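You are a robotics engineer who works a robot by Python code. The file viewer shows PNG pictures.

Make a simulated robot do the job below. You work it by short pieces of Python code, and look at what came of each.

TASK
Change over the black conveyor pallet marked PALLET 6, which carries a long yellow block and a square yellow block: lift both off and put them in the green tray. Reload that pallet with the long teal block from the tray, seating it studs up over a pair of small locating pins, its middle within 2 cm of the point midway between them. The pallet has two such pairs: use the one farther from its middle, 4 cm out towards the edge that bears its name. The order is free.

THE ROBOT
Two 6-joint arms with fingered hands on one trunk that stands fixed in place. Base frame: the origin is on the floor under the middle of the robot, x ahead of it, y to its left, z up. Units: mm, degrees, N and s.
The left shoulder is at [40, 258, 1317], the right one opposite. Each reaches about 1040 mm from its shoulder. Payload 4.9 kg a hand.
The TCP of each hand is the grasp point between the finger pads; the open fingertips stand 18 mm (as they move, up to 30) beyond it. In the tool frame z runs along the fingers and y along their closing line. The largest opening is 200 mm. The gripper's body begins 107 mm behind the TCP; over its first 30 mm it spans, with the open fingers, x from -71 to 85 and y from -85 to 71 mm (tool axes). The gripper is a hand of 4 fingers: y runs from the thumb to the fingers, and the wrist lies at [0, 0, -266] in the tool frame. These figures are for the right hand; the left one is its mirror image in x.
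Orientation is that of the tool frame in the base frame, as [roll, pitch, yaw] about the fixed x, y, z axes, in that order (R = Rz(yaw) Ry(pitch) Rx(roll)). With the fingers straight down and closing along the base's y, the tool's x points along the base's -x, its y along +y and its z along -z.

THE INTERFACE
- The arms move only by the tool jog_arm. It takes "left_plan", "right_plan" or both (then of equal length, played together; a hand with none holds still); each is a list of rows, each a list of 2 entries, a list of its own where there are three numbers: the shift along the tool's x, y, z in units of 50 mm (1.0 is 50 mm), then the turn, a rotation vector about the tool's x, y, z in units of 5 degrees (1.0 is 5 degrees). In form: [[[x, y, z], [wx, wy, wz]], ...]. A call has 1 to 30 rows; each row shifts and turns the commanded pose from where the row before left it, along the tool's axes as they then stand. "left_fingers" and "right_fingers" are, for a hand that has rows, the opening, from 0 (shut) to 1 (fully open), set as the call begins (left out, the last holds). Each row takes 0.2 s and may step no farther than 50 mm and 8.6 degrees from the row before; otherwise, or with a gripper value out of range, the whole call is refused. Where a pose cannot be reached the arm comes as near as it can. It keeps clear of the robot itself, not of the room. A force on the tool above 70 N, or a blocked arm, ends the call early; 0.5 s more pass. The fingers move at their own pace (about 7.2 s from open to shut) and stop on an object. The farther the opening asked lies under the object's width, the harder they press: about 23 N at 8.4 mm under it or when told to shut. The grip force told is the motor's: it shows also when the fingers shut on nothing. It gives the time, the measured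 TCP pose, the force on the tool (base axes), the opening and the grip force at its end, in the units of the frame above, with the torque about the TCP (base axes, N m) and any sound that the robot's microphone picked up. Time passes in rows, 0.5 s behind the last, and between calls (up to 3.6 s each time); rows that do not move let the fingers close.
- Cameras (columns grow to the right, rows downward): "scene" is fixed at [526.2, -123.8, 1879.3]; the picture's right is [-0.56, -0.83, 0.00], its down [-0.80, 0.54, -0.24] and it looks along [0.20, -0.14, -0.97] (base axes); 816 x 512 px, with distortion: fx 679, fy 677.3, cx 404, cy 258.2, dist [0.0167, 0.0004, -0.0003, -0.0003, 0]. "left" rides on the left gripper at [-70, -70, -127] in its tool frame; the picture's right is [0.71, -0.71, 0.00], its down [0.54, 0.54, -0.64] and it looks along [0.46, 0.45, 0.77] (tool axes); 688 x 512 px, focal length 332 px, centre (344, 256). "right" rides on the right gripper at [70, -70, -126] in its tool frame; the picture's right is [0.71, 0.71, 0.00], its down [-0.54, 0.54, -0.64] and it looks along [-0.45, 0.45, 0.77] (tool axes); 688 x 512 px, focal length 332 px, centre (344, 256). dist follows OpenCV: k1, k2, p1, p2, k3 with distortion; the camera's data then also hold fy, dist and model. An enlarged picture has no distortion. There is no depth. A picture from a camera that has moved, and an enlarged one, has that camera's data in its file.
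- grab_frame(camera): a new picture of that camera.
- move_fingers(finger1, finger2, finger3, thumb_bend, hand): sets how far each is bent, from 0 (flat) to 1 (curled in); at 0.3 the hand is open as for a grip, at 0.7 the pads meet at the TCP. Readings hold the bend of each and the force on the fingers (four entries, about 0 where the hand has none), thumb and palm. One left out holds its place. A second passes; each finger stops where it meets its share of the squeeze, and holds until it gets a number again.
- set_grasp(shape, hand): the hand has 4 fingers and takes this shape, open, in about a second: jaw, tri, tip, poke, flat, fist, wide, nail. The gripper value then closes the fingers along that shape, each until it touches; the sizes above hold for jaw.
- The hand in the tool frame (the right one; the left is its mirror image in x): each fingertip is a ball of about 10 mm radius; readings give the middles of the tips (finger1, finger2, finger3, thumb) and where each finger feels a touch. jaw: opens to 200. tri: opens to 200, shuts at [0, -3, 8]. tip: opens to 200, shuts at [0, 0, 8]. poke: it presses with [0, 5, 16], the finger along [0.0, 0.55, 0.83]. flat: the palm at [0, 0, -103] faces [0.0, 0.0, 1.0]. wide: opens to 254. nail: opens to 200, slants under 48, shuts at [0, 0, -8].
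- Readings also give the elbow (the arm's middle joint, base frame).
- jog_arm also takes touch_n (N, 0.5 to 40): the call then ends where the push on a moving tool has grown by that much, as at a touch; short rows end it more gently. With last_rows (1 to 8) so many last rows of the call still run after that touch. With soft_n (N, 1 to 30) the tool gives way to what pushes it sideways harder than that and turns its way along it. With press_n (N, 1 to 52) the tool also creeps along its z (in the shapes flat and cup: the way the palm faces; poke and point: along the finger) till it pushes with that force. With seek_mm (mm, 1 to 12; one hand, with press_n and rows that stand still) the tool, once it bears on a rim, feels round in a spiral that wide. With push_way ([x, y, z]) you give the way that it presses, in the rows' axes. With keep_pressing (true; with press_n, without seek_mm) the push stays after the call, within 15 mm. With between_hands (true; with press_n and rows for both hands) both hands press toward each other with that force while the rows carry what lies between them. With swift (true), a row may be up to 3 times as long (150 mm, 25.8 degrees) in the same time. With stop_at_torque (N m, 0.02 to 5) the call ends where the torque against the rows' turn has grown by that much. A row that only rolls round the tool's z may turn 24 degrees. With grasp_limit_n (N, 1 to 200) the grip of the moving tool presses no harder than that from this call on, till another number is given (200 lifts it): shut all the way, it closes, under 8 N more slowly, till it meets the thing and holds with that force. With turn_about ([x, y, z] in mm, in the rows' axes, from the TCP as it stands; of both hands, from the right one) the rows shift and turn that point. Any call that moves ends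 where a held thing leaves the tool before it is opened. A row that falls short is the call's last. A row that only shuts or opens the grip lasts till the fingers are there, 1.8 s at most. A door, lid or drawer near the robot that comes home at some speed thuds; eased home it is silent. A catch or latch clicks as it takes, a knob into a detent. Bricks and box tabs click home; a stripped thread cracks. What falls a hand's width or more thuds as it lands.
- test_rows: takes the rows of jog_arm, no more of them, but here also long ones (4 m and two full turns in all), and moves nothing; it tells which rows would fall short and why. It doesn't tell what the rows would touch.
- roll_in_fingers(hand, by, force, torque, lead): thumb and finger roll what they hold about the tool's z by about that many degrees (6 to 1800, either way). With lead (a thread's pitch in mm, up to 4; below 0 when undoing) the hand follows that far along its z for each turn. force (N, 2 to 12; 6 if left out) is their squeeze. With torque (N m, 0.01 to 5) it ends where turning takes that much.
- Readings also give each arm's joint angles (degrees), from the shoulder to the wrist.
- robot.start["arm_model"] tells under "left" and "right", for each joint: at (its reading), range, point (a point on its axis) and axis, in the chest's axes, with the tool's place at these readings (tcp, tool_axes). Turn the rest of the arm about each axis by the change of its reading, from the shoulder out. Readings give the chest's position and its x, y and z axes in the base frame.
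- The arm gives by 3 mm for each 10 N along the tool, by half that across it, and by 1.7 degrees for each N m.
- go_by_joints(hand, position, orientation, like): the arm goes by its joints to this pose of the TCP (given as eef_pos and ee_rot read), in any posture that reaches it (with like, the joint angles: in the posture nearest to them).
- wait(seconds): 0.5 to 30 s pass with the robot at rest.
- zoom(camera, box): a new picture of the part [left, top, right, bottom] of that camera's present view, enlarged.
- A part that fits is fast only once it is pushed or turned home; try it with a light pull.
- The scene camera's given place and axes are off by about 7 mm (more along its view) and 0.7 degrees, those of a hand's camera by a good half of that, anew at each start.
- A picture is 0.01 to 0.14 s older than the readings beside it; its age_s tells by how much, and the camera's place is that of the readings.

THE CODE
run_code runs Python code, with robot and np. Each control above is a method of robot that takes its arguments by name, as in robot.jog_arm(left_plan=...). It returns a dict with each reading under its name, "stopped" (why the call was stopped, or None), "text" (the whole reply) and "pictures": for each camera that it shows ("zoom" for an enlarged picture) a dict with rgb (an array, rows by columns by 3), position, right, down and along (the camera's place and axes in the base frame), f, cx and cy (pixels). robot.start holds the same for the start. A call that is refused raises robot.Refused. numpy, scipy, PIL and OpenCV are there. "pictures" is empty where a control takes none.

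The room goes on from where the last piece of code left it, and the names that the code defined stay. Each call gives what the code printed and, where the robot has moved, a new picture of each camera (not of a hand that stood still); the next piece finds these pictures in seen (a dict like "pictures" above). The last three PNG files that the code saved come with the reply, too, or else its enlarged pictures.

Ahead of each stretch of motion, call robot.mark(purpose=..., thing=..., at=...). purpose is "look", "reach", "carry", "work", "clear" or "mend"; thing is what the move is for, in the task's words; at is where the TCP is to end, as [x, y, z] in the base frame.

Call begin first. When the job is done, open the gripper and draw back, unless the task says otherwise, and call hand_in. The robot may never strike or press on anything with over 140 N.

Request:
begin()

```text
The code runs in /workdir/runs/start0.
time_s: 0.0
left_eef_pos: [735.9, 257.9, 893.3]
left_ee_rot: [180.0, 0.1, 179.9]
left_ft_force: [-0.2, -0.5, -0.1]
left_wrist_torque: [0.0, -0.04, 0.01]
left_finger_gap: 199.8
left_grasp_force: 0.1
left_shape: jaw
left_bend: [0.3, 0.3, 0.3, 0.3]
left_finger forces: [0.1, 0.1, 0.0, 0.0, 0.1, 0.0]
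left_fingertips: [[-109.9, -0.7, 8.4], [0.7, 109.6, 8.1], [110.0, 0.2, 7.9], [0.3, -109.8, 8.1]]
left_joint angles: [48.7, 0.0, 0.0, 55.3, 47.5, -130.9, 137.5]
left_elbow: [341.9, 259.5, 1093.2]
right_eef_pos: [487.8, -553.1, 1086.2]
right_ee_rot: [180.0, 0.1, 150.4]
right_ft_force: [0.8, 1.0, -0.3]
right_wrist_torque: [-0.01, 0.02, 0.03]
right_finger_gap: 200.0
right_grasp_force: 0.1
right_shape: jaw
right_bend: [0.3, 0.3, 0.3, 0.3]
right_finger forces: [0.1, 0.0, 0.0, 0.0, 0.1, 0.1]
right_fingertips: [[108.7, -0.7, 8.0], [0.2, 109.5, 7.2], [-109.1, 0.2, 8.3], [1.0, -109.2, 7.6]]
right_joint angles: [-12.3, 113.8, 0.0, 101.9, -94.4, 86.9, 105.6]
right_elbow: [103.6, -599.6, 1454.9]
chest position: [-0.0, 0.4, 1316.9]
chest axes: [[1.0, 0.0, 0.0], [0.0, 1.0, 0.0], [0.0, 0.0, 1.0]]
at 0 s; pictures: scene, right, left
```

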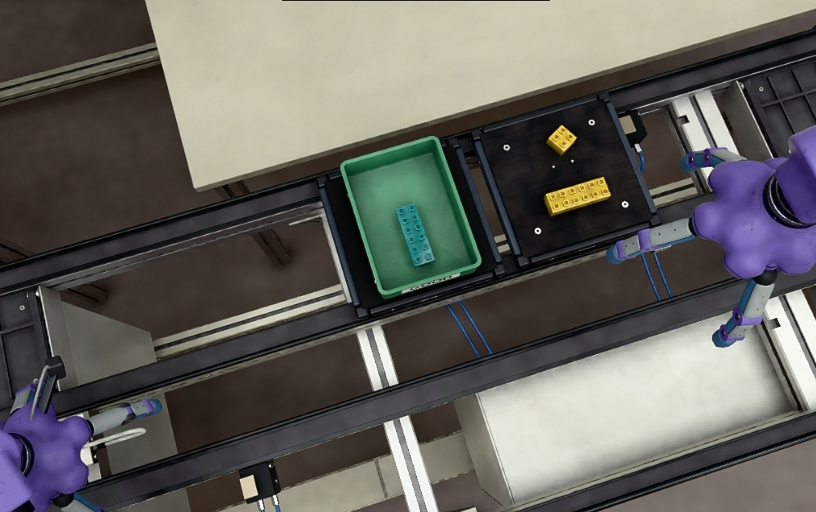

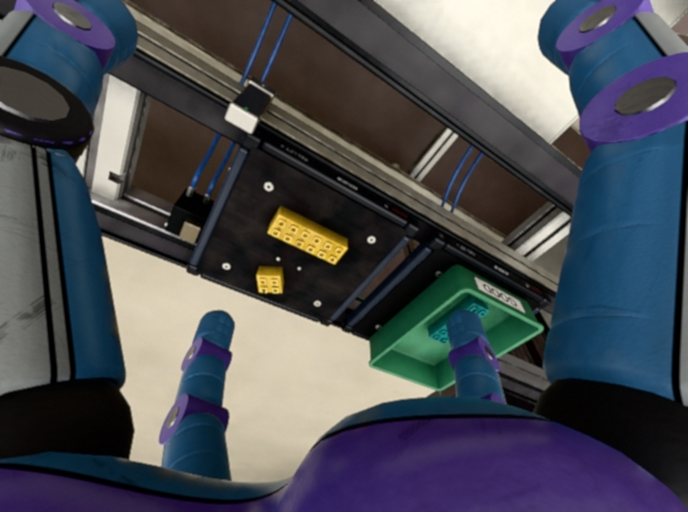

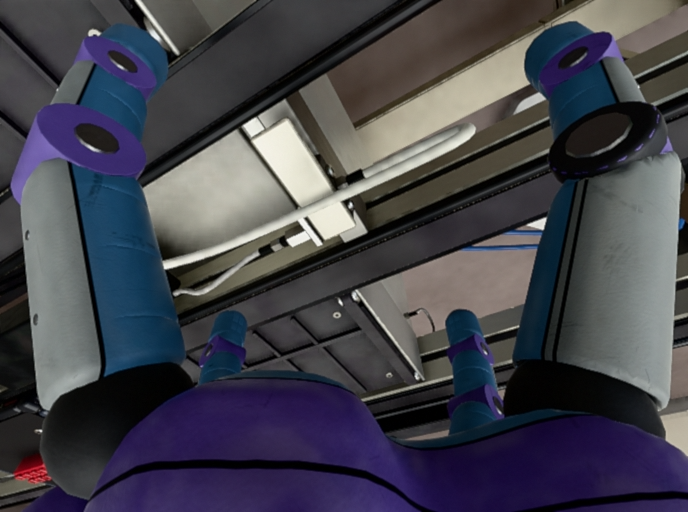

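```python
from PIL import Image
import cv2
print(robot.start.keys())
print(robot.start['arm_model'])
for k,p in robot.start['pictures'].items():
    print(k,{a:b for a,b in p.items() if a!='rgb'})
z1=robot.zoom(camera='scene',box=[460,80,680,280])
z2=robot.zoom(camera='scene',box=[320,120,520,320])
z3=robot.zoom(camera='right',box=[180,120,440,340])
for i,z in enumerate([z1,z2,z3]):
    p=z['pictures']['zoom']
    print({a:b for a,b in p.items() if a!='rgb'},p['rgb'].shape)
    Image.fromarray(p['rgb']).save(f'z{i}.png')
```

```text
dict_keys(['stopped', 'text', 'time_s', 'left_eef_pos', 'left_ee_rot', 'left_ft_force', 'left_wrist_torque', 'left_finger_gap', 'left_grasp_force', 'left_shape', 'left_bend', 'left_finger forces', 'left_fingertips', 'left_joint angles', 'left_elbow', 'right_eef_pos', 'right_ee_rot', 'right_ft_force', 'right_wrist_torque', 'right_finger_gap', 'right_grasp_force', 'right_shape', 'right_bend', 'right_finger forces', 'right_fingertips', 'right_joint angles', 'right_elbow', 'chest position', 'chest axes', 'pictures', 'arm_model'])
{'left': {'at': [48.68, -0.03, 0.0, 55.3, 47.46, -130.86, 137.48], 'range': [[-66.0, 170.0], [-23.0, 147.0], [0.0, 0.0], [2.0, 144.0], [-164.0, 164.0], [-164.0, 164.0], [-172.0, 172.0]], 'point': [[40.0, 181.7, 0.0], [40.0, 258.1, 0.0], [124.1, 258.0, -73.9], [341.9, 257.9, -221.8], [473.3, 257.9, -222.9], [735.9, 257.8, -157.5], [735.9, 257.9, -212.5]], 'axis': [[0.0, -1.0, 0.0], [0.6603, 0.0, 0.751], [0.0, 0.0, 0.0], [-0.0004, -1.0, 0.0003], [-0.9704, 0.0003, -0.2414], [-0.6396, -0.5851, 0.4986], [-0.0011, -0.0015, 1.0]], 'slides': [False, False, False, False, False, False, False], 'tcp': [736.1, 258.2, -423.2], 'tool_axes': [[-1.0, 0.0014, -0.0011], [0.0014, 1.0, 0.0015], [0.0011, 0.0015, -1.0]]}, 'right': {'at': [-12.33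, 113.82, 0.0, 101.9, -94.41, 86.93, 105.59], 'range': [[-66.0, 170.0], [-23.0, 147.0], [0.0, 0.0], [2.0, 144.0], [-164.0, 164.0], [-164.0, 164.0], [-172.0, 172.0]], 'point': [[40.0, -181.7, 0.0], [40.0, -258.1, 0.0], [49.7, -360.5, 44.2], [104.2, -599.5, 140.3], [233.0, -604.8, 114.5], [486.8, -553.7, 35.9], [486.8, -553.7, -19.1]], 'axis': [[0.0, -1.0, 0.0], [-0.9769, 0.0, 0.2136], [0.0, 0.0, 0.0], [0.1954, 0.4039, 0.8937], [0.9381, 0.1887, -0.2904], [0.2094, 0.8403, -0.5001], [0.0, 0.0001, -1.0]], 'slides': [False, False, False, False, False, False, False], 'tcp': [486.8, -553.7, -229.8], 'tool_axes': [[-0.8696, 0.4937, 0.0001], [0.4937, 0.8696, 0.0001], [0.0, 0.0001, -1.0]]}}
scene {'position': array([ 526.2, -123.8, 1879.3]), 'right': array([-0.5615, -0.8275,  0.    ]), 'down': array([-0.8028,  0.5448, -0.2424]), 'along': array([ 0.2005, -0.1361, -0.9702]), 'f': 679.0, 'cx': 404.0, 'cy': 258.2, 'fy': 677.3, 'dist': array([ 0.0167,  0.0004, -0.0003, -0.0003,  0.    ]), 'model': 'radial', 'age_s': 0.036}
right {'position': array([ 391.5, -579. , 1214.6]), 'right': array([-0.266 ,  0.9639, -0.0011]), 'down': array([0.7386, 0.2045, 0.6424]), 'along': array([ 0.6195,  0.1701, -0.7663]), 'f': 332.1, 'cx': 344.0, 'cy': 256.0, 'age_s': 0.023}
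left {'position': array([ 803.6,  188. , 1019.4]), 'right': array([-0.7086, -0.7056, -0.001 ]), 'down': array([-0.5407,  0.542 ,  0.6434]), 'along': array([-0.4534,  0.4565, -0.7655]), 'f': 332.1, 'cx': 344.0, 'cy': 256.0, 'age_s': 0.041}
{'position': array([ 526.2, -123.8, 1879.3]), 'right': array([-0.5615, -0.8275,  0.    ]), 'down': array([-0.8028,  0.5448, -0.2424]), 'along': array([ 0.2005, -0.1361, -0.9702]), 'f': 1729.3, 'cx': -14.0, 'cy': 454.3, 'age_s': 0.036} (510, 816, 3)
{'position': array([ 526.2, -123.8, 1879.3]), 'right': array([-0.5615, -0.8275,  0.    ]), 'down': array([-0.8028,  0.5448, -0.2424]), 'along': array([ 0.2005, -0.1361, -0.9702]), 'f': 1727.9, 'cx': 367.3, 'cy': 352.1, 'age_s': 0.036} (510, 816, 3)
{'position': array([ 391.5, -579. , 1214.6]), 'right': array([-0.266 ,  0.9639, -0.0011]), 'down': array([0.7386, 0.2045, 0.6424]), 'along': array([ 0.6195,  0.1701, -0.7663]), 'f': 772.8, 'cx': 423.1, 'cy': 316.5, 'age_s': 0.023} (512, 688, 3)
at 0 s; pictures: z0.png, z1.png, z2.png
```

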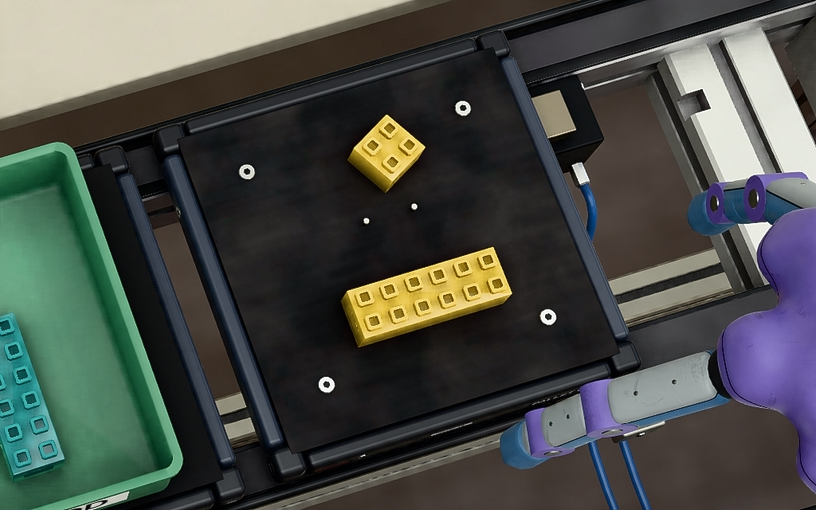

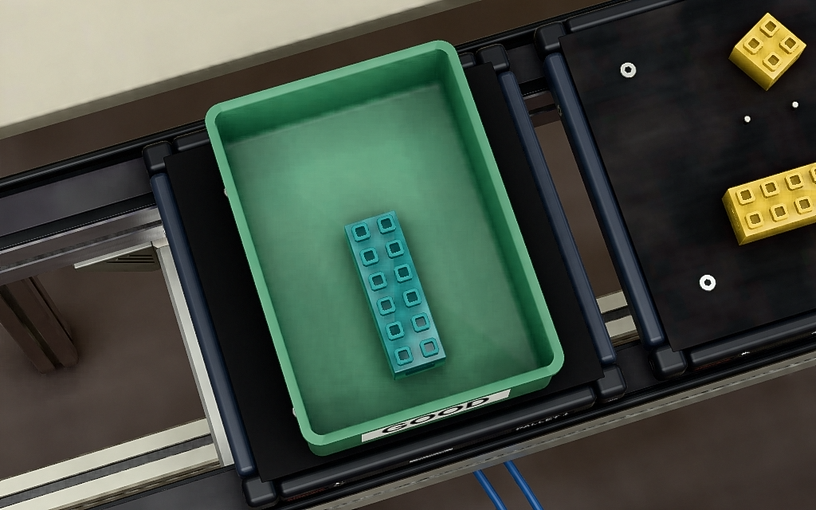

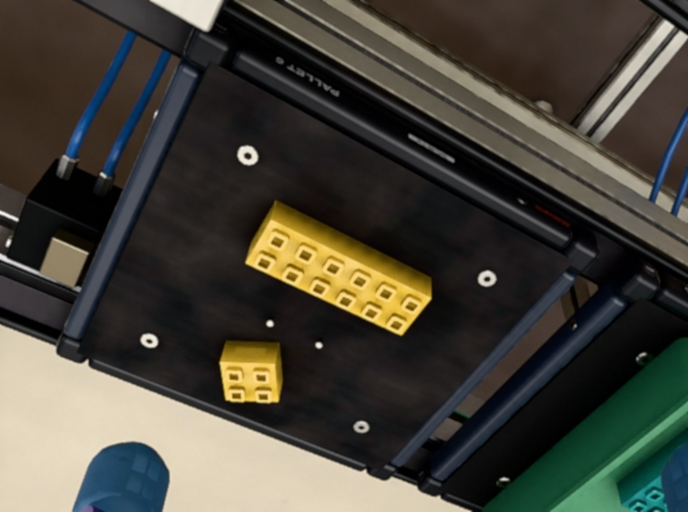

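```python
Z={}
def zm(name,cam,box):
    z=robot.zoom(camera=cam,box=box)
    p=z['pictures']['zoom']; Z[name]=p
    Image.fromarray(p['rgb']).save(f'{name}.png')
    print(name,p['f'],p['cx'],p['cy'],p['rgb'].shape)
    return p
Z['s_pal']=z1['pictures']['zoom'];Z['s_tray']=z2['pictures']['zoom'];Z['r_pal']=z3['pictures']['zoom']
zm('s_long','scene',[520,150,640,225])
zm('s_sq','scene',[505,105,625,180])
zm('s_teal','scene',[355,195,475,275])
```

```text
s_long 4609.0 -785.0 735.3 (510, 816, 3)
s_sq 4604.1 -682.3 1040.1 (510, 816, 3)
s_teal 4317.2 337.9 402.8 (510, 816, 3)
at 0 s; pictures: s_long.png, s_sq.png, s_teal.png
```

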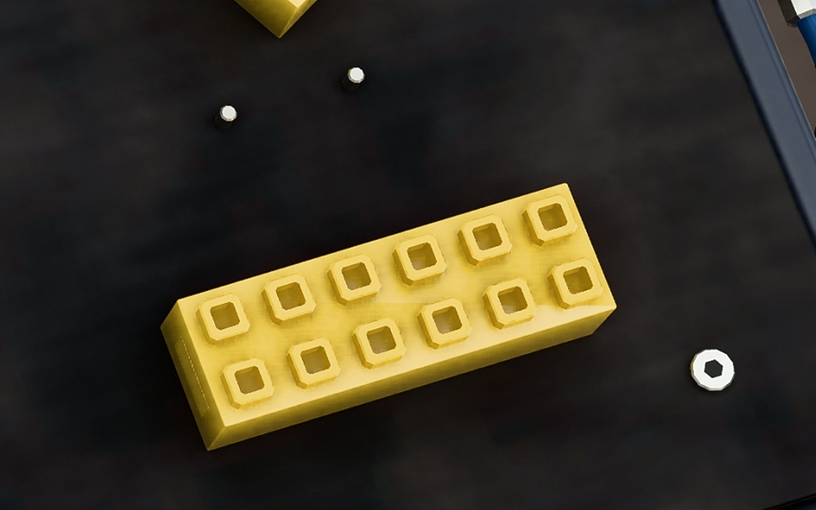

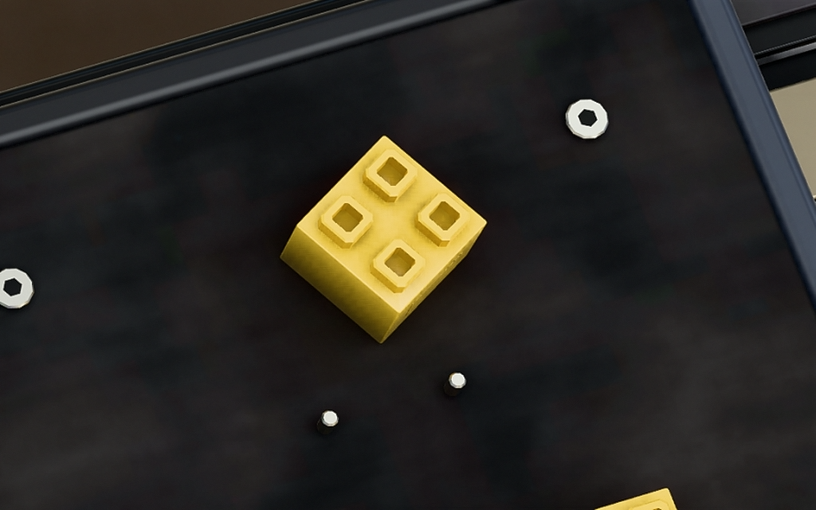

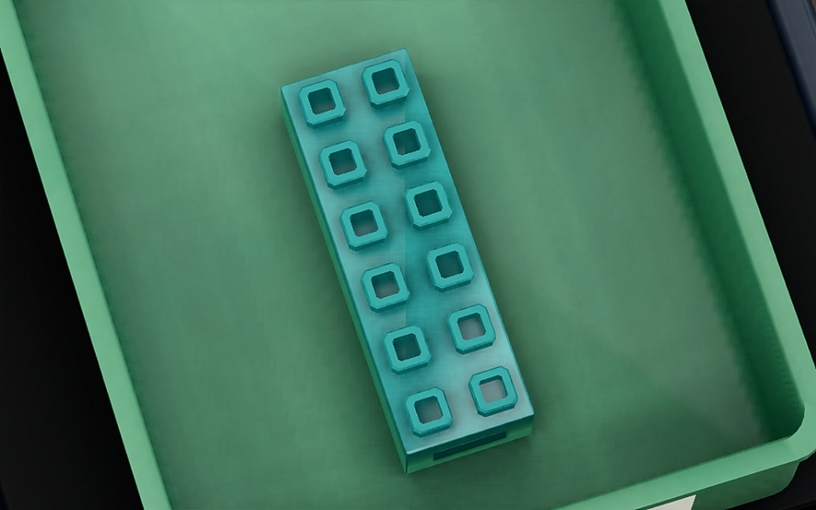

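```python
zm('r_long','right',[245,195,365,300])
zm('r_tray','right',[360,250,560,400])
zm('r_pal2','right',[205,170,395,320])
```

```text
r_long 1619.2 534.2 297.4 (512, 688, 3)
r_tray 1133.5 -51.9 20.5 (512, 688, 3)
r_pal2 1133.5 494.2 293.5 (512, 688, 3)
at 0 s; pictures: r_long.png, r_tray.png, r_pal2.png
```

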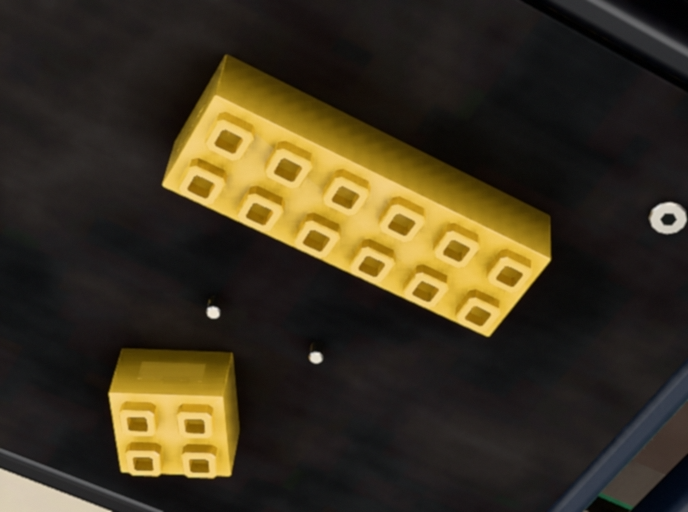

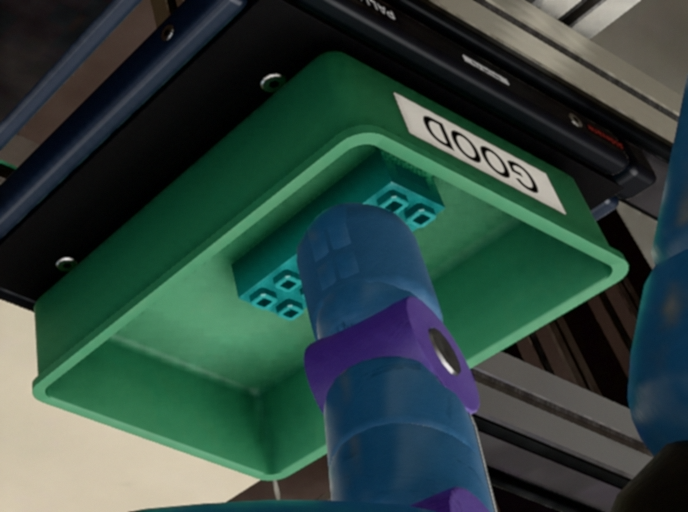

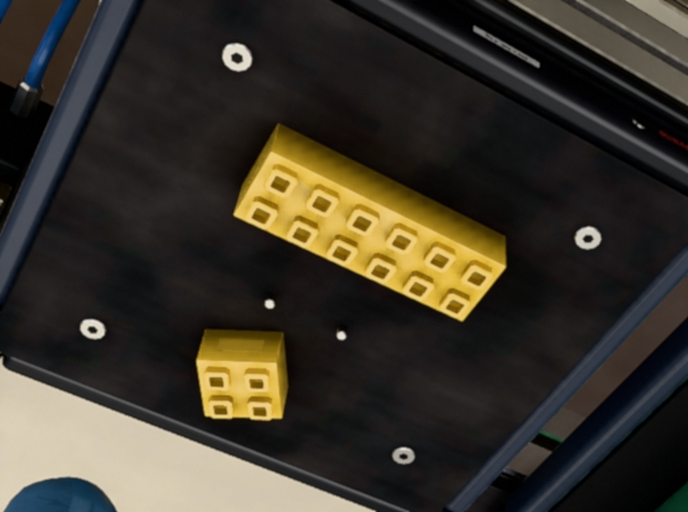

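```python
np.set_printoptions(precision=1,suppress=True)
def ray(p,uv):
    d=np.array(p['along'])+np.array(p['right'])*(uv[0]-p['cx'])/p['f']+np.array(p['down'])*(uv[1]-p['cy'])/p.get('fy',p['f'])
    return np.array(p['position'],float),d/np.linalg.norm(d)
def tri(*obs):
    A=np.zeros((3,3));b=np.zeros(3);R=[]
    for p,uv in obs:
        if isinstance(p,str):p=Z[p]
        o,d=ray(p,uv);M=np.eye(3)-np.outer(d,d);A+=M;b+=M@o;R.append((o,M))
    x=np.linalg.solve(A,b)
    return x,[float(np.linalg.norm(M@(x-o)).round(1)) for o,M in R]
def onz(p,uv,z):
    if isinstance(p,str):p=Z[p]
    o,d=ray(p,uv);return o+d*(z-o[2])/d[2]
def proj(p,X):
    if isinstance(p,str):p=Z[p]
    v=np.array(X)-p['position'];w=v@p['along']
    return np.array([p['cx']+p['f']*(v@p['right'])/w,p['cy']+p.get('fy',p['f'])*(v@p['down'])/w])
C={'L_fl':[('s_long',(179,299)),('r_long',(489,336))],
'L_fr':[('s_long',(567,183)),('r_long',(163,185))],
'L_nr':[('s_long',(617,306)),('r_long',(217,96))],
'L_nl':[('s_long',(225,427)),('r_long',(551,259))],
'Lb_nl':[('s_long',(208,450)),('r_long',(550,215))],
'Lb_nr':[('s_long',(591,333)),('r_long',(226,54))],
'pin_l':[('s_long',(228,113)),('r_long',(316,357))],
'pin_r':[('s_long',(356,75)),('r_long',(213,312))],
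'sc_fl':[('s_sq',(12,288)),('r_pal2',(403,455))],
'sc_fr':[('s_sq',(587,118)),('r_pal2',(92,329))],
'sc_nr':[('s_long',(713,369)),('r_pal2',(237,57))],
'sc_nl':[('s_pal',(326,384)),('r_pal2',(588,238))],
'S_f':[('s_sq',(385,136)),('r_long',(232,477))],
'S_r':[('s_sq',(487,222)),('r_long',(121,472))],
'S_n':[('s_sq',(398,313)),('r_long',(110,393))],
'S_l':[('s_sq',(298,224)),('r_long',(228,396))],
'T_fr':[('s_teal',(406,48)),('r_tray',(240,297))],
'T_nr':[('s_teal',(535,414)),('r_tray',(391,181))],
'T_nl':[('s_teal',(406,454)),('r_tray',(444,208))],
'rim_fr':[('s_tray',(450,44)),('r_tray',(36,392))],
'rim_nr':[('s_tray',(560,368)),('r_tray',(365,135))],
'rim_nl':[('s_tray',(312,442)),('r_tray',(625,266))],
'rim_fl':[('s_tray',(210,110)),('r_tray',(275,478))],
}
P={}
for k,o in C.items():
    P[k],e=tri(*o);print(k,P[k],e)
d=lambda a,b:np.linalg.norm(P[a]-P[b]).round(1)
print(d('L_fl','L_fr'),d('L_nl','L_nr'),d('L_fl','L_nl'),d('L_fr','L_nr'),d('pin_l','pin_r'),d('sc_fl','sc_fr'),d('sc_nl','sc_nr'),d('sc_fl','sc_nl'),d('sc_fr','sc_nr'))
```

```text
L_fl [ 696.2 -510.3  861.2] [1.5, 1.5]
L_fr [ 670.1 -607.5  855.2] [0.5, 0.5]
L_nr [ 639.1 -598.1  853.7] [0.3, 0.3]
L_nl [ 665.1 -500.5  859.8] [1.8, 1.8]
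Lb_nl [ 665.3 -501.   839.6] [2.2, 2.2]
Lb_nr [ 639.6 -598.8  832.1] [0.3, 0.3]
pin_l [ 730.6 -555.4  845.8] [0.1, 0.1]
pin_r [ 721.8 -588.   844.2] [0.5, 0.5]
sc_fl [ 800.6 -512.5  844.9] [0.2, 0.2]
sc_fr [ 760.  -660.1  839.9] [2.3, 2.3]
sc_nr [ 616.3 -618.2  830.1] [0.3, 0.3]
sc_nl [ 656.7 -468.4  841.5] [2.9, 2.9]
S_f [ 766.  -582.5  879.5] [12.9, 12.9]
S_r [ 741.7 -600.   892.8] [4.6, 4.6]
S_n [ 750.1 -601.2  845.9] [15.5, 15.5]
S_l [ 776.6 -582.7  827.5] [5.0, 5.0]
T_fr [ 794.  -324.9  881.9] [3.4, 3.4]
T_nr [ 700.  -298.2  883.2] [4.3, 4.3]
T_nl [ 708.9 -267.2  883.9] [4.3, 4.3]
rim_fr [ 856.8 -408.1  908.4] [1.8, 1.8]
rim_nr [ 653.3 -344.1  910.6] [3.5, 3.5]
rim_nl [ 695.2 -200.9  913. ] [5.4, 5.4]
rim_fl [ 899.7 -262.7  910.9] [4.0, 4.0]
100.8 101.2 32.6 32.4 33.8 153.1 155.5 150.5 150.0
at 0 s; pictures: none, as the robot has not moved
```

```python
zm('s_rh1','scene',[590,200,730,290])
zm('s_rh2','scene',[660,120,790,200])
zm('s_rh3','scene',[680,270,810,355])
from scipy.spatial.transform import Rotation as Rot
def pose(r,h='right'):
    return np.array(r[h+'_eef_pos'],float),Rot.from_euler('xyz',r[h+'_ee_rot'],degrees=True).as_matrix()
p0,R0=pose(robot.start)
for t in [[110,0,8],[0,110,8],[-110,0,8],[0,-110,8]]:
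    X=p0+R0@np.array(t);print(t,X,[proj(n,X) for n in ['s_rh1','s_rh2','s_rh3']])
print(z1['text'])
```

```text
s_rh1 3842.2 -1037.0 329.7 (510, 816, 3)
s_rh2 4303.7 -1618.3 876.2 (510, 816, 3)
s_rh3 4075.5 -1630.2 -71.3 (510, 816, 3)
[110, 0, 8] [ 392.2 -498.8 1078. ] [array([811.1, 797.3]), array([ 451.7, 1399.9]), array([330.1, 424.7])]
[0, 110, 8] [ 542.1 -457.5 1078.2] [array([205.9, 327.9]), array([-226.1,  874.1]), array([-311.8,  -73.2])]
[-110, 0, 8] [ 583.5 -607.4 1078.4] [array([ 618.3, -188.9]), array([235.8, 295.3]), array([ 125.6, -621.4])]
[0, -110, 8] [ 433.5 -648.8 1078.2] [array([1214.7,  249.3]), array([903.8, 786.1]), array([ 758.2, -156.6])]
2.55 times; it has an f, cx and cy of its own
at 0 s; pictures: s_rh1.png, s_rh2.png, s_rh3.png
```

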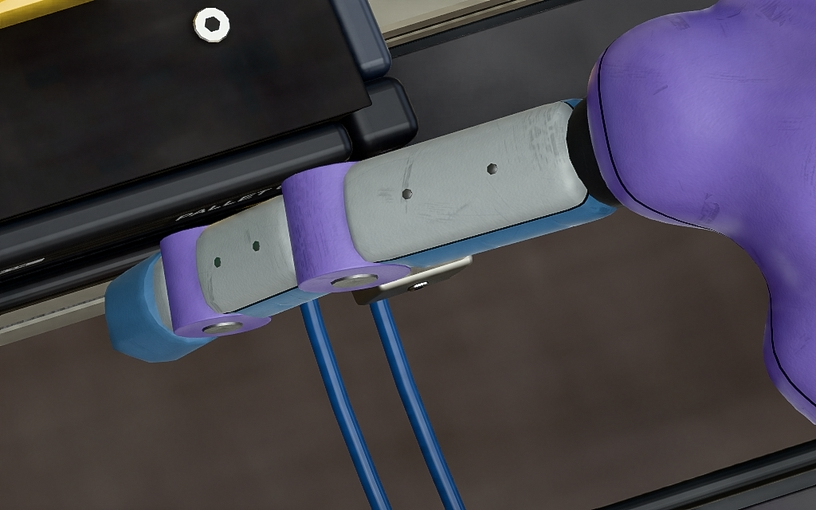

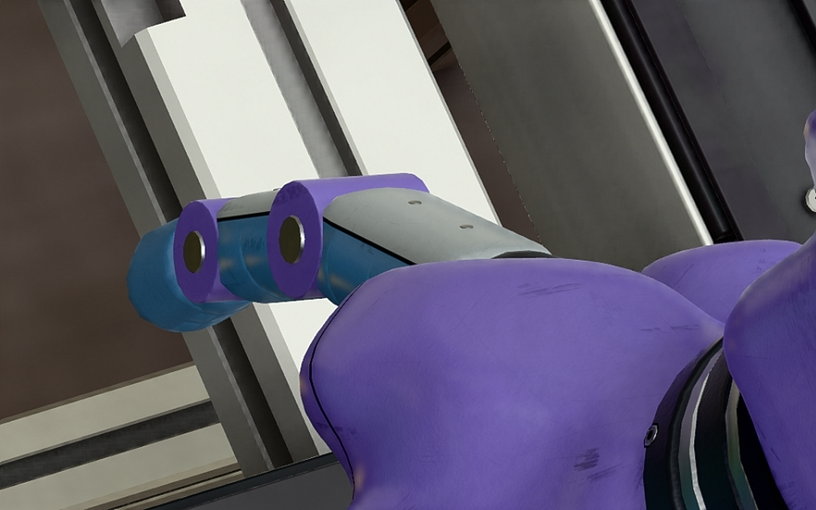

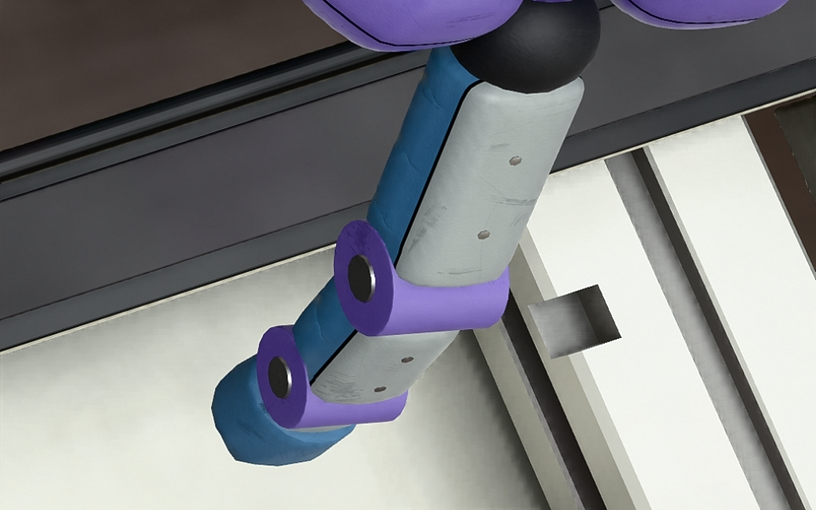

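```python
zm('s_lh1','scene',[60,375,190,455])
zm('s_trayfar','scene',[330,125,470,212])
zm('s_traynear','scene',[355,222,495,310])
pl,Rl=pose(robot.start,'left')
for t in [[110,0,8],[0,110,8],[-110,0,8],[0,-110,8]]:
    X=pl+Rl@np.array(t);print(t,X,[proj(n,X) for n in ['s_lh1']])
```

```text
s_lh1 4295.6 2165.3 -736.0 (510, 816, 3)
s_trayfar 3956.8 431.2 778.4 (510, 816, 3)
s_traynear 3926.5 286.5 209.7 (510, 816, 3)
[110, 0, 8] [625.9 258.1 885.1] [array([451.8, 963.6])]
[0, 110, 8] [736.1 367.9 885.3] [array([-233.8,  819.9])]
[-110, 0, 8] [845.9 257.7 885.5] [array([-13.4, 109.1])]
[0, -110, 8] [735.7 147.9 885.3] [array([647.7, 242.2])]
at 0 s; pictures: s_lh1.png, s_trayfar.png, s_traynear.png
```

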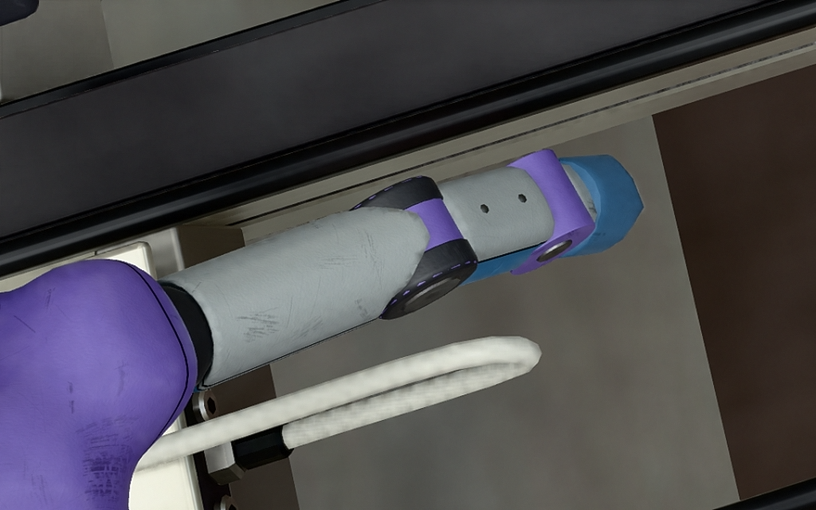

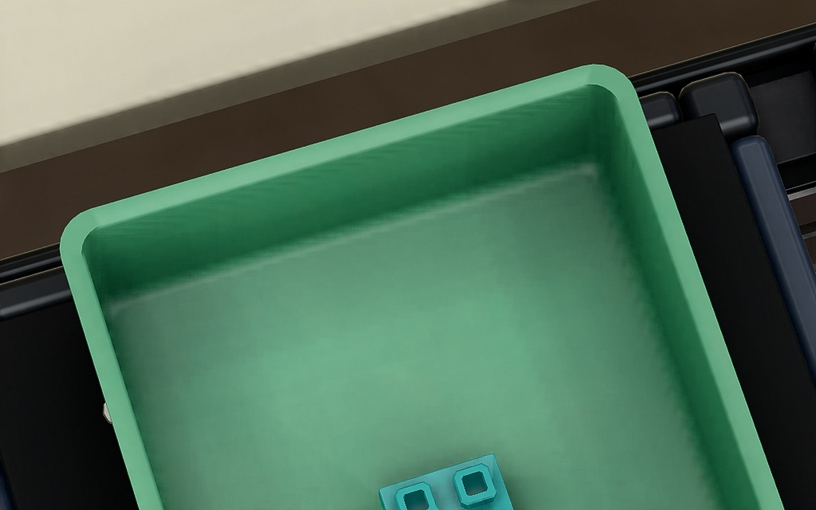

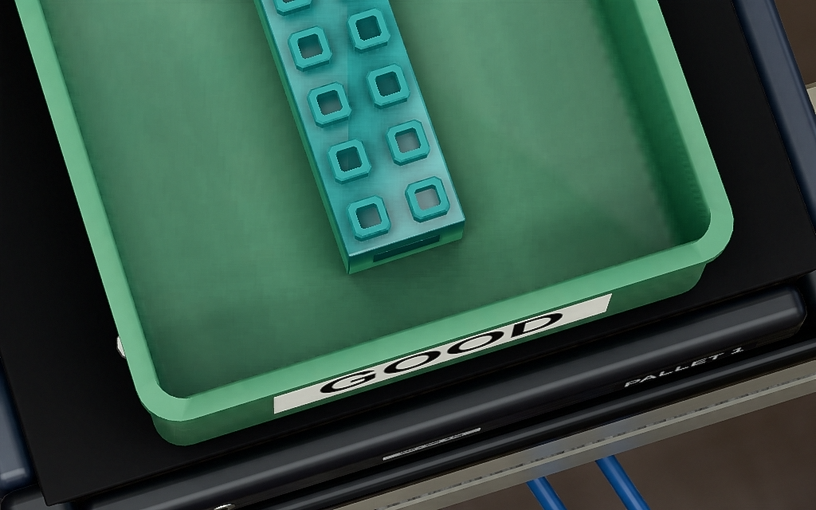

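```python
zm('r_f1','right',[520,0,688,135])
zm('r_f2','right',[410,300,550,410])
zm('r_f3','right',[110,300,290,450])
```

```text
r_f1 1259.4 -616.7 970.9 (512, 688, 3)
r_f2 1545.6 -289.0 -204.8 (512, 688, 3)
r_f3 1133.5 835.5 -150.2 (512, 688, 3)
at 0 s; pictures: r_f1.png, r_f2.png, r_f3.png
```

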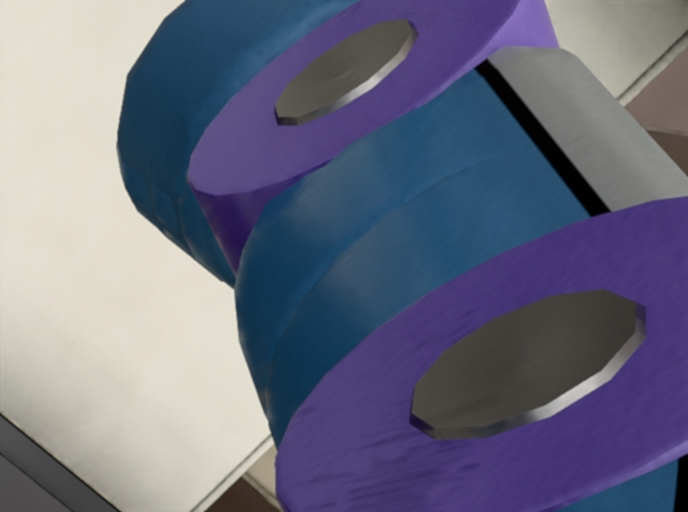

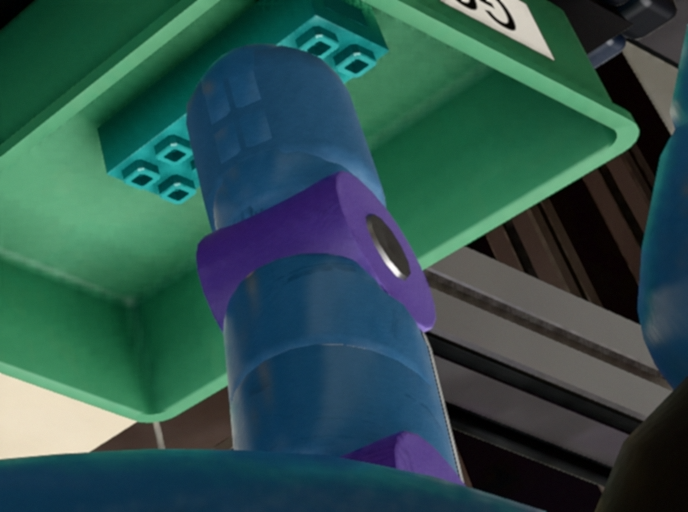

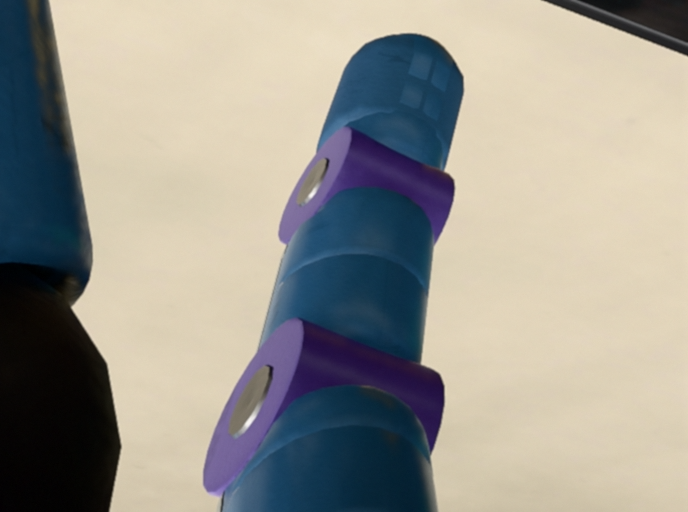

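```python
from scipy.optimize import least_squares
def corr(p,v):
    # v: shift (camera axes) and small rotation (camera axes, deg)
    B=np.array([p['right'],p['down'],p['along']],float).T
    B2=B@Rot.from_rotvec(np.radians(v[3:6])).as_matrix()
    q={k:p[k] for k in p if k!='rgb'}
    q['position']=np.array(p['position'])+B@v[:3];q['right'],q['down'],q['along']=B2.T
    return q
def rz(a):
    return Rot.from_euler('z',a,degrees=True).as_matrix()
par={'sc':(np.zeros(6),[5,5,9,.5,.5,.5]),'rc':(np.zeros(6),[2.5,2.5,4,.3,.3,.3]),
 'h0':(np.zeros(3),[.6]*3),'hl':(np.zeros(3),[.6]*3),
 'pal':(np.array([708,-565,850,-15.]),[100]*4),'scr':(np.array([73.,75]),[50]*2),
 'L':(np.array([668,-554,-15.]),[100]*3),'dim':(np.array([96,32,19.2]),[3,1,1]),
 'S':(np.array([760,-590,10.]),[100]*3),'T':(np.array([751,-296,858,-16.]),[100]*4),
 'pin':(np.array([20,16,8.]),[20]*3),'j':(np.array([100,-55,13,110,-20,11.]),[30,30,5,30,30,5]),
 'plate':(np.array([110,110.]),[50]*2)}
def model(x):
    M={}
    pal=x['pal'];Rp=rz(pal[3]);a,b=x['scr']
    sg={'fl':(1,1),'fr':(1,-1),'nr':(-1,-1),'nl':(-1,1)}
    Ln,W,H=x['dim']
    for k,(s,t) in sg.items():
        M['sc_'+k]=pal[:3]+Rp@[s*a,t*b,0.3]
        M['pl_'+k]=pal[:3]+Rp@[s*x['plate'][0],t*x['plate'][1],0]
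        for nm,h in(('',H),('b',0)):
            M['L'+nm+'_'+k]=np.r_[x['L'][:2],pal[2]+h]+rz(x['L'][2])@[s*W/2,t*Ln/2,0]
            M['S'+nm+'_'+k]=np.r_[x['S'][:2],pal[2]+h]+rz(x['S'][2])@[s*W/2,t*W/2,0]
            M['T'+nm+'_'+k]=x['T'][:3]+rz(x['T'][3])@[s*Ln/2,t*W/2,h]
    M['pin_l']=pal[:3]+Rp@(x['pin']*[1,1,1]);M['pin_r']=pal[:3]+Rp@(x['pin']*[1,-1,1])
    r1,z1_,w1,r2,z2_,w2=x['j']
    T=lambda v:p0+x['h0']+R0@np.array(v)
    for nm,(r,z,w) in {'m':(r1,z1_,w1),'d':(r2,z2_,w2),'t':(109.4,8,0)}.items():
        for sn,s in(('+',1),('-',-1)):
            M['f1'+nm+sn]=T([r,s*w,z]);M['f2'+nm+sn]=T([s*w,r,z]);M['f3'+nm+sn]=T([-r,s*w,z])
            M['lt'+nm+sn]=pl+x['hl']+Rl@[s*w,-r,z]
    return M
OBS=[]
for k,o in C.items():
    if k[0] in 'L' or k.startswith('pin') or k.startswith('sc'):
        for n,uv in o:OBS.append((k,n,uv,1.2))
OBS+=[('S_fr','s_sq',(385,136),1.2),('S_nr','s_sq',(487,222),1.2),('S_nl','s_sq',(398,313),1.5),('S_fl','s_sq',(298,224),1.5),('Sb_nl','s_sq',(381,343),1.2),('Sb_fl','s_sq',(280,257),1.2),
('S_fr','r_long',(121,472),1.5),('S_nr','r_long',(110,393),1.5),('S_nl','r_long',(228,396),1.5),('S_fl','r_long',(232,477),1.5),('Sb_nr','r_long',(122,349),1.5),('Sb_nl','r_long',(233,352),1.5),
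('T_fr','s_teal',(406,48),1.2),('T_fl','s_teal',(281,86),1.2),('T_nr','s_teal',(535,414),1.2),('T_nl','s_teal',(406,454),1.2),('Tb_nl','s_teal',(407,473),1.5),
('T_fr','r_f2',(108,172),2),('T_nl','r_f2',(388,50),2),('T_nr','r_f2',(316,13),2),('Tb_fr','r_f2',(99,126),2),
('f2m+','s_rh1',(356,283),2),('f2d+','s_rh1',(224,329),2),('f3m+','s_rh2',(290,240),2),('f3d+','s_rh2',(192,252),2),('f1m+','s_rh3',(359,279),2),('f1d+','s_rh3',(278,378),2),('ltd+','s_lh1',(555,251),4),
('f2t+','s_rh1',(160,310),6),('f3t+','s_rh2',(185,276),6),('f1t+','s_rh3',(270,410),6),('ltt+','s_lh1',(597,210),6),
('f1m-','r_f1',(524,360),6),('f1d-','r_f1',(343,69),5),('f2d+','r_f2',(390,245),3),('f3d-','r_f3',(311,181),2.5),('f3m-','r_f3',(249,401),2.5),('f3t+','r_f3',(404,88),6),('f2t+','r_f2',(268,122),8)]
VIEWKEY={}
def cam(n,x):
    p=Z[n]
    if n[0]=='s':return corr(p,x['sc'])
    q=corr(p,x['rc'])
    if n in VIEWKEY:q=corr(q,x[VIEWKEY[n]])
    return q
def solve(verbose=True):
    keys=list(par);sz=[len(par[k][0]) for k in keys];ix=np.cumsum([0]+sz)
    x0=np.concatenate([par[k][0] for k in keys]).astype(float);sg=np.concatenate([par[k][1] for k in keys]).astype(float)
    un=lambda v:{k:v[ix[i]:ix[i+1]] for i,k in enumerate(keys)}
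    def res(v):
        x=un(v);M=model(x);cs={n:cam(n,x) for n in {o[1] for o in OBS}}
        return np.concatenate([(proj(cs[n],M[k])-uv)/s for k,n,uv,s in OBS]+[(v-x0)/sg])
    r=least_squares(res,x0,loss='soft_l1',f_scale=2)
    sd=un(np.sqrt(np.diag(np.linalg.inv(r.jac.T@r.jac))));x=un(r.x)
    if verbose:
        for k in keys:print(k,np.round(x[k],2).tolist(),'+-',np.round(sd[k],1).tolist())
        e=r.fun[:2*len(OBS)].reshape(-1,2)
        print('rms',np.sqrt((e**2).mean()),[(o[0],o[1],e_.round(1).tolist()) for o,e_ in zip(OBS,e) if abs(e_).max()>2])
    return x
X=solve()
```

```text
sc [2.44, -1.31, 0.51, -0.46, 0.5, -0.31] +- [2.3, 1.8, 1.5, 0.1, 0.1, 0.1]
rc [1.19, 3.59, 9.07, -0.1, 0.14, 0.06] +- [0.7, 0.9, 0.9, 0.1, 0.1, 0.1]
h0 [-0.37, 0.03, -0.01] +- [0.6, 0.6, 0.6]
hl [0.17, -0.11, 0.0] +- [0.6, 0.6, 0.6]
pal [693.57, -561.17, 861.92, -16.54] +- [1.0, 0.9, 1.4, 0.1]
scr [73.05, 72.89] +- [0.2, 0.3]
L [654.03, -550.71, -16.49] +- [0.9, 0.8, 0.1]
dim [95.22, 31.49, 18.97] +- [0.3, 0.1, 0.3]
S [743.3, -587.52, 12.12] +- [1.0, 0.9, 0.3]
T [739.98, -302.15, 874.42, -15.74] +- [0.8, 0.6, 1.6, 0.2]
pin [17.83, 16.05, 6.09] +- [0.5, 0.3, 0.8]
j [93.06, -57.4, 11.41, 106.29, -18.04, 10.41] +- [0.3, 0.8, 0.3, 0.3, 0.8, 0.2]
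plate [110.0, 110.0] +- [50.0, 50.0]
rms 0.9983622652194518 [('pin_l', 's_long', [-2.6, 0.9]), ('pin_l', 'r_long', [3.9, 2.5]), ('pin_r', 's_long', [-2.4, 0.8]), ('pin_r', 'r_long', [4.0, 2.3]), ('sc_fl', 's_sq', [2.7, -1.7]), ('S_nl', 'r_long', [-3.1, 1.0])]
at 0 s; pictures: none, as the robot has not moved
```

```python
par['rc']=(np.zeros(6),[3,3,8,.3,.3,.3]);par['sc']=(np.zeros(6),[5,5,14,.5,.5,.5])
X=solve()
K={n:cam(n,X) for n in Z}
for k in ['rim_fr','rim_nr','rim_nl','rim_fl']:
    print(k,tri(*[(K[n],uv) for n,uv in C[k]]))
print('floor fl',tri((K['s_trayfar'],(108,305)),(K['r_f2'],(133,303))))
Tc=X['T'][:3];Rt=rz(X['pal'][3])
loc=lambda v:Rt.T@(v-Tc)
for zr in [916]:
  for n,uv in [('s_trayfar',(100,227)),('s_trayfar',(590,84)),('s_trayfar',(82,255)),('s_trayfar',(618,102)),('s_traynear',(185,398)),('s_traynear',(695,241)),('s_traynear',(158,382)),('s_traynear',(710,215))]:
    print('rim inner',loc(onz(K[n],uv,zr)))
for n,uv in [('s_trayfar',(115,303)),('s_trayfar',(592,163)),('s_traynear',(675,235))]:
    print('floor',loc(onz(K[n],uv,Tc[2])))
print('plate',[onz(K['s_pal'],uv,X['pal'][2]) for uv in [(179,139),(494,47),(619,353),(292,453)]])
M=model(X);print(M['pin_l'],M['pin_r'])
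```

```text
sc [2.51, -1.33, 0.71, -0.46, 0.5, -0.31] +- [2.3, 1.8, 1.5, 0.1, 0.1, 0.1]
rc [1.24, 3.61, 9.26, -0.1, 0.13, 0.06] +- [0.7, 0.9, 0.9, 0.1, 0.1, 0.1]
h0 [-0.29, 0.09, -0.05] +- [0.6, 0.6, 0.6]
hl [0.18, -0.13, 0.0] +- [0.6, 0.6, 0.6]
pal [693.64, -561.1, 861.82, -16.54] +- [1.0, 0.9, 1.4, 0.1]
scr [73.04, 72.88] +- [0.2, 0.3]
L [654.1, -550.65, -16.48] +- [0.8, 0.8, 0.1]
dim [95.21, 31.49, 18.97] +- [0.3, 0.1, 0.3]
S [743.36, -587.46, 12.12] +- [1.0, 0.9, 0.3]
T [740.03, -302.12, 874.31, -15.74] +- [0.8, 0.6, 1.6, 0.2]
pin [17.83, 16.05, 6.09] +- [0.5, 0.3, 0.8]
j [93.03, -57.32, 11.39, 106.26, -17.97, 10.4] +- [0.3, 0.8, 0.3, 0.3, 0.8, 0.2]
plate [110.0, 110.0] +- [50.0, 50.0]
rms 0.9983464798856152 [('pin_l', 's_long', [-2.6, 0.9]), ('pin_l', 'r_long', [3.9, 2.5]), ('pin_r', 's_long', [-2.4, 0.8]), ('pin_r', 'r_long', [4.0, 2.3]), ('sc_fl', 's_sq', [2.7, -1.7]), ('S_nl', 'r_long', [-3.1, 1.0])]
rim_fr (array([ 842.3, -410.6,  918.6]), [0.4, 0.4])
rim_nr (array([ 644.2, -349.9,  922. ]), [0.8, 0.8])
rim_nl (array([ 686.8, -208.7,  920.5]), [0.1, 0.1])
rim_fl (array([ 886.2, -268.3,  918.4]), [1.0, 1.0])
floor fl (array([ 878.2, -271.1,  874.7]), [0.2, 0.2])
rim inner [129.3  66.5  41.7]
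rim inner [129.6 -67.   41.7]
rim inner [123.3  73.1  41.7]
rim inner [122.7 -72.4  41.7]
rim inner [-74.8  67.3  41.7]
rim inner [-74.6 -67.2  41.7]
rim inner [-68.9  72.5  41.7]
rim inner [-69.4 -73.   41.7]
floor [123.9  67.    0. ]
floor [124.2 -67.9   0. ]
floor [-63.7 -70.3   0. ]
plate [array([ 826.3, -488.5,  861.8]), array([ 765.5, -694.3,  861.8]), array([ 560.1, -631.9,  861.8]), array([ 621.3, -426.6,  861.8])]
[ 715.3 -550.8  867.9] [ 706.2 -581.6  867.9]
at 0 s; pictures: none, as the robot has not moved
```

```python
def onplane(p,uv,pt,n):
    o,d=ray(p,uv);return o+d*((pt-o)@n)/(d@n)
tl=lambda v:R0.T@(v-p0)
print('f1 base',tl(onplane(K['s_rh3'],(527,22),p0,R0[:,1])))
print('f2 base',tl(onplane(K['s_rh1'],(635,145),p0,R0[:,0])))
for uv in [(516,160),(484,235),(407,359),(380,389)]:print('f1 back',tl(onplane(K['s_rh3'],uv,p0,R0[:,1])))
for uv in [(415,203),(466,227)]:print('f3 back',tl(onplane(K['s_rh2'],uv,p0,R0[:,1])))
for uv in [(492,168),(407,194),(256,245),(217,262)]:print('f2 back',tl(onplane(K['s_rh1'],uv,p0,R0[:,0])))
Z['r_full0']=robot.start['pictures']['right'];K['r_full0']=cam('r_full0',X)
print('thumb distal',tl(onplane(K['r_full0'],(70,13),p0+R0[:,0]*10.4,R0[:,0])),'thumb mid',tl(onplane(K['r_full0'],(28,92),p0+R0[:,0]*14,R0[:,0])))
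print([m for m in dir(robot) if not m.startswith('_')])
```

```text
f1 base [  57.1   -0.  -108.4]
f2 base [   0.    55.6 -105.2]
f1 back [ 79.2   0.  -96.3]
f1 back [ 90.   -0.  -81.4]
f1 back [107.6  -0.  -47. ]
f1 back [111.7  -0.  -35.2]
f3 back [-89.4   0.  -81. ]
f3 back [-78.8   0.  -95.7]
f2 back [  0.   78.8 -95.5]
f2 back [  0.   89.2 -79.8]
f2 back [  0.  107.2 -46.1]
f2 back [  0.  111.  -33.5]
thumb distal [  10.4 -107.9  -17.2] thumb mid [ 14.  -92.  -58.7]
['Refused', 'start']
at 0 s; pictures: none, as the robot has not moved
```

```python
def finger_pts(r):
    zt=-108+np.sqrt(126.3**2-(r-57)**2);ch=np.degrees(np.arcsin((r-57)/126.3));k=1+0.3*(110-r)/100
    ad=np.radians(ch-17.4*k);am=np.radians(ch-5.8*k)
    t=np.array([r,zt]);dj=t-26.2*np.array([np.sin(ad),np.cos(ad)]);mj=dj-41.5*np.array([np.sin(am),np.cos(am)]);b=np.array([57,-108])
    return [(t,10.5),((t+dj)/2,10.5),(dj,13),(dj*.7+mj*.3,11),(dj*.4+mj*.6,11),(mj,14.5),((mj+b)/2,13)]
def hand_sph(fr,yaw,c,hz):
    # fr: list of (angle, r); c: centre uv; hz: TCP height over floor
    out=[]
    for a,r in fr:
        e=np.array([np.cos(np.radians(a+yaw)),np.sin(np.radians(a+yaw))])
        for (rr,zz),rad in finger_pts(r):out.append([*(c+e*rr),hz-zz,rad])
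    return np.array(out)
def wall_cl(S):
    h=np.clip(S[:,2],0,45)/45
    du=np.minimum(124+4*h-S[:,0],S[:,0]+69+5*h);dv=68+4*h-abs(S[:,1]);dd=np.minimum(du,dv)
    dd=np.where(dd>=0,dd,np.maximum(-dd-7,0))
    return (np.hypot(dd,np.maximum(S[:,2]-45,0))-S[:,3]).min()
def box_cl(S,c,yaw,L,W=31.6,H=22):
    q=(S[:,:2]-c)@rz(yaw)[:2,:2];dd=np.c_[abs(q)-[L/2,W/2],S[:,2]-H]
    return (np.linalg.norm(np.maximum(dd,0),axis=1)+np.minimum(dd.max(1),0)-S[:,3]).min()
def outline(c,yaw,L,W=31.6):
    pts=[(a*L/2,b*W/2) for a in np.linspace(-1,1,21) for b in(-1,0,1)]
    return np.c_[np.array(pts)@rz(yaw)[:2,:2].T+c,np.zeros((len(pts),2))]
from scipy.optimize import differential_evolution as de
G={'x45':([(45,39.5),(135,39.5),(225,39.5),(315,39.5)],30,14),'pinch':([(90,29),(270,29),(0,146),(180,146)],28,20),'ends':([(0,61),(180,61),(90,146),(270,146)],32,0.01)}
for g,(fr,hz,sm) in G.items():
  for smx in {sm,0.01}:
    def cl(v):
        c=np.array(v[:2]);S=hand_sph(fr,v[2],c+rz(v[2])[:2,0]*v[3],hz);O=outline(c,v[2],95.5)
        return np.array([wall_cl(S),box_cl(S,0,0.8,95.5),wall_cl(O),box_cl(O,0,0.8,95.5)])
    r=de(lambda v:-cl(v).min(),[(-30,110),(-50,50),(0,180),(-smx,smx)],seed=1,maxiter=80,popsize=25,tol=1e-3,polish=False)
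    print(g,smx,r.x,cl(r.x))
```

```text
x45 0.01 [107.   -2.6 130.1  -0. ] [ 2.7  2.6  0.  18.2]
x45 14 [71.6 -1.5 90.9  2.6] [ 5.1  1.6 18.5  8. ]
pinch 0.01 [ 63.2 -36.9  81.7   0. ] [6.3 5.8 0.  2.4]
pinch 20 [106.7  12.7  18.  -11.4] [ 4.7 20.8  0.   8.8]
ends 0.01 [ 20.   42.2 180.    0. ] [11.1 16.5 10.  10. ]
at 0 s; pictures: none, as the robot has not moved
```

```python
def wall_in(S):
    h=np.clip(S[:,2],0,45)/45
    return (np.minimum(np.minimum(124+4*h-S[:,0],S[:,0]+69+5*h),68+4*h-abs(S[:,1]))-S[:,3]).min()
GT={'x45':([(45,47),(135,47),(225,47),(315,47)],30,14),'pinch':([(90,32),(270,32),(0,146),(180,146)],28,25)}
for g,(fr,hz,sm) in G.items():
  for smx in sorted({sm,sm/2,0.01}):
    def cl(v):
        c=np.array(v[:2]);S=hand_sph(fr,v[2],c+rz(v[2])[:2,0]*v[3],hz);O=outline(c,v[2],95.5)
        return np.array([wall_cl(S),box_cl(S,0,0.8,95.5),wall_in(O),box_cl(O,0,0.8,95.5)])
    r=de(lambda v:-cl(v).min(),[(-30,110),(-50,50),(0,180),(-smx,smx)],seed=1,maxiter=80,popsize=25,tol=1e-3,polish=False)
    print(g,smx,r.x,cl(r.x))
for g,(fr,hz,sm) in GT.items():
    print(g,[(s,round(wall_cl(hand_sph(fr,0.8,np.array([s,0.]),hz)),1)) for s in range(-25,26,5)])
print(finger_pts(146),finger_pts(37))
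```

```text
x45 0.01 [67.2  0.9 90.7 -0. ] [ 9.6  1.6 19.1  3.6]
x45 7.0 [69.2 -1.8 90.8  2.8] [ 7.6  1.6 18.2  5.6]
x45 14 [68.5  7.4 90.7 -6.5] [ 8.2  1.6 12.7  5. ]
pinch 0.01 [81.3  3.8 49.  -0. ] [-0.5  2.4 -0.5 -0.5]
pinch 10.0 [ 72.2  22.7 147.9 -10. ] [3. 3. 3. 3.]
pinch 20 [ 70.7 -24.7  32.3  16.4] [4.4 6.1 4.5 4.4]
ends 0.005 [ 35.1 -41.4   0.7  -0. ] [10.2 15.5 10.2 10.2]
ends 0.01 [ 35.1 -41.4   0.7  -0. ] [10.2 15.5 10.2 10.2]
x45 [(-25, np.float64(-6.7)), (-20, np.float64(-1.7)), (-15, np.float64(3.3)), (-10, np.float64(8.3)), (-5, np.float64(13.3)), (0, np.float64(16.5)), (5, np.float64(16.5)), (10, np.float64(16.5)), (15, np.float64(16.5)), (20, np.float64(16.5)), (25, np.float64(16.5))]
pinch [(-25, np.float64(-3.4)), (-20, np.float64(-8.1)), (-15, np.float64(-9.1)), (-10, np.float64(-8.8)), (-5, np.float64(-4.4)), (0, np.float64(0.6)), (5, np.float64(5.5)), (10, np.float64(8.9)), (15, np.float64(10.8)), (20, np.float64(10.8)), (25, np.float64(10.8))]
[(array([146. , -18.4]), 10.5), (array([139.6, -29.8]), 10.5), (array([133.2, -41.2]), 13), (array([125.2, -50.8]), 11), (array([117.3, -60.4]), 11), (array([106.7, -73.2]), 14.5), (array([ 81.9, -90.6]), 13)] [(array([37. , 16.7]), 10.5), (array([43.6,  5.4]), 10.5), (array([50.2, -5.9]), 13), (array([ 53.7, -17.9]), 11), (array([ 57.2, -29.8]), 11), (array([ 61.8, -45.8]), 14.5), (array([ 59.4, -76.9]), 13)]
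at 0 s; pictures: none, as the robot has not moved
```

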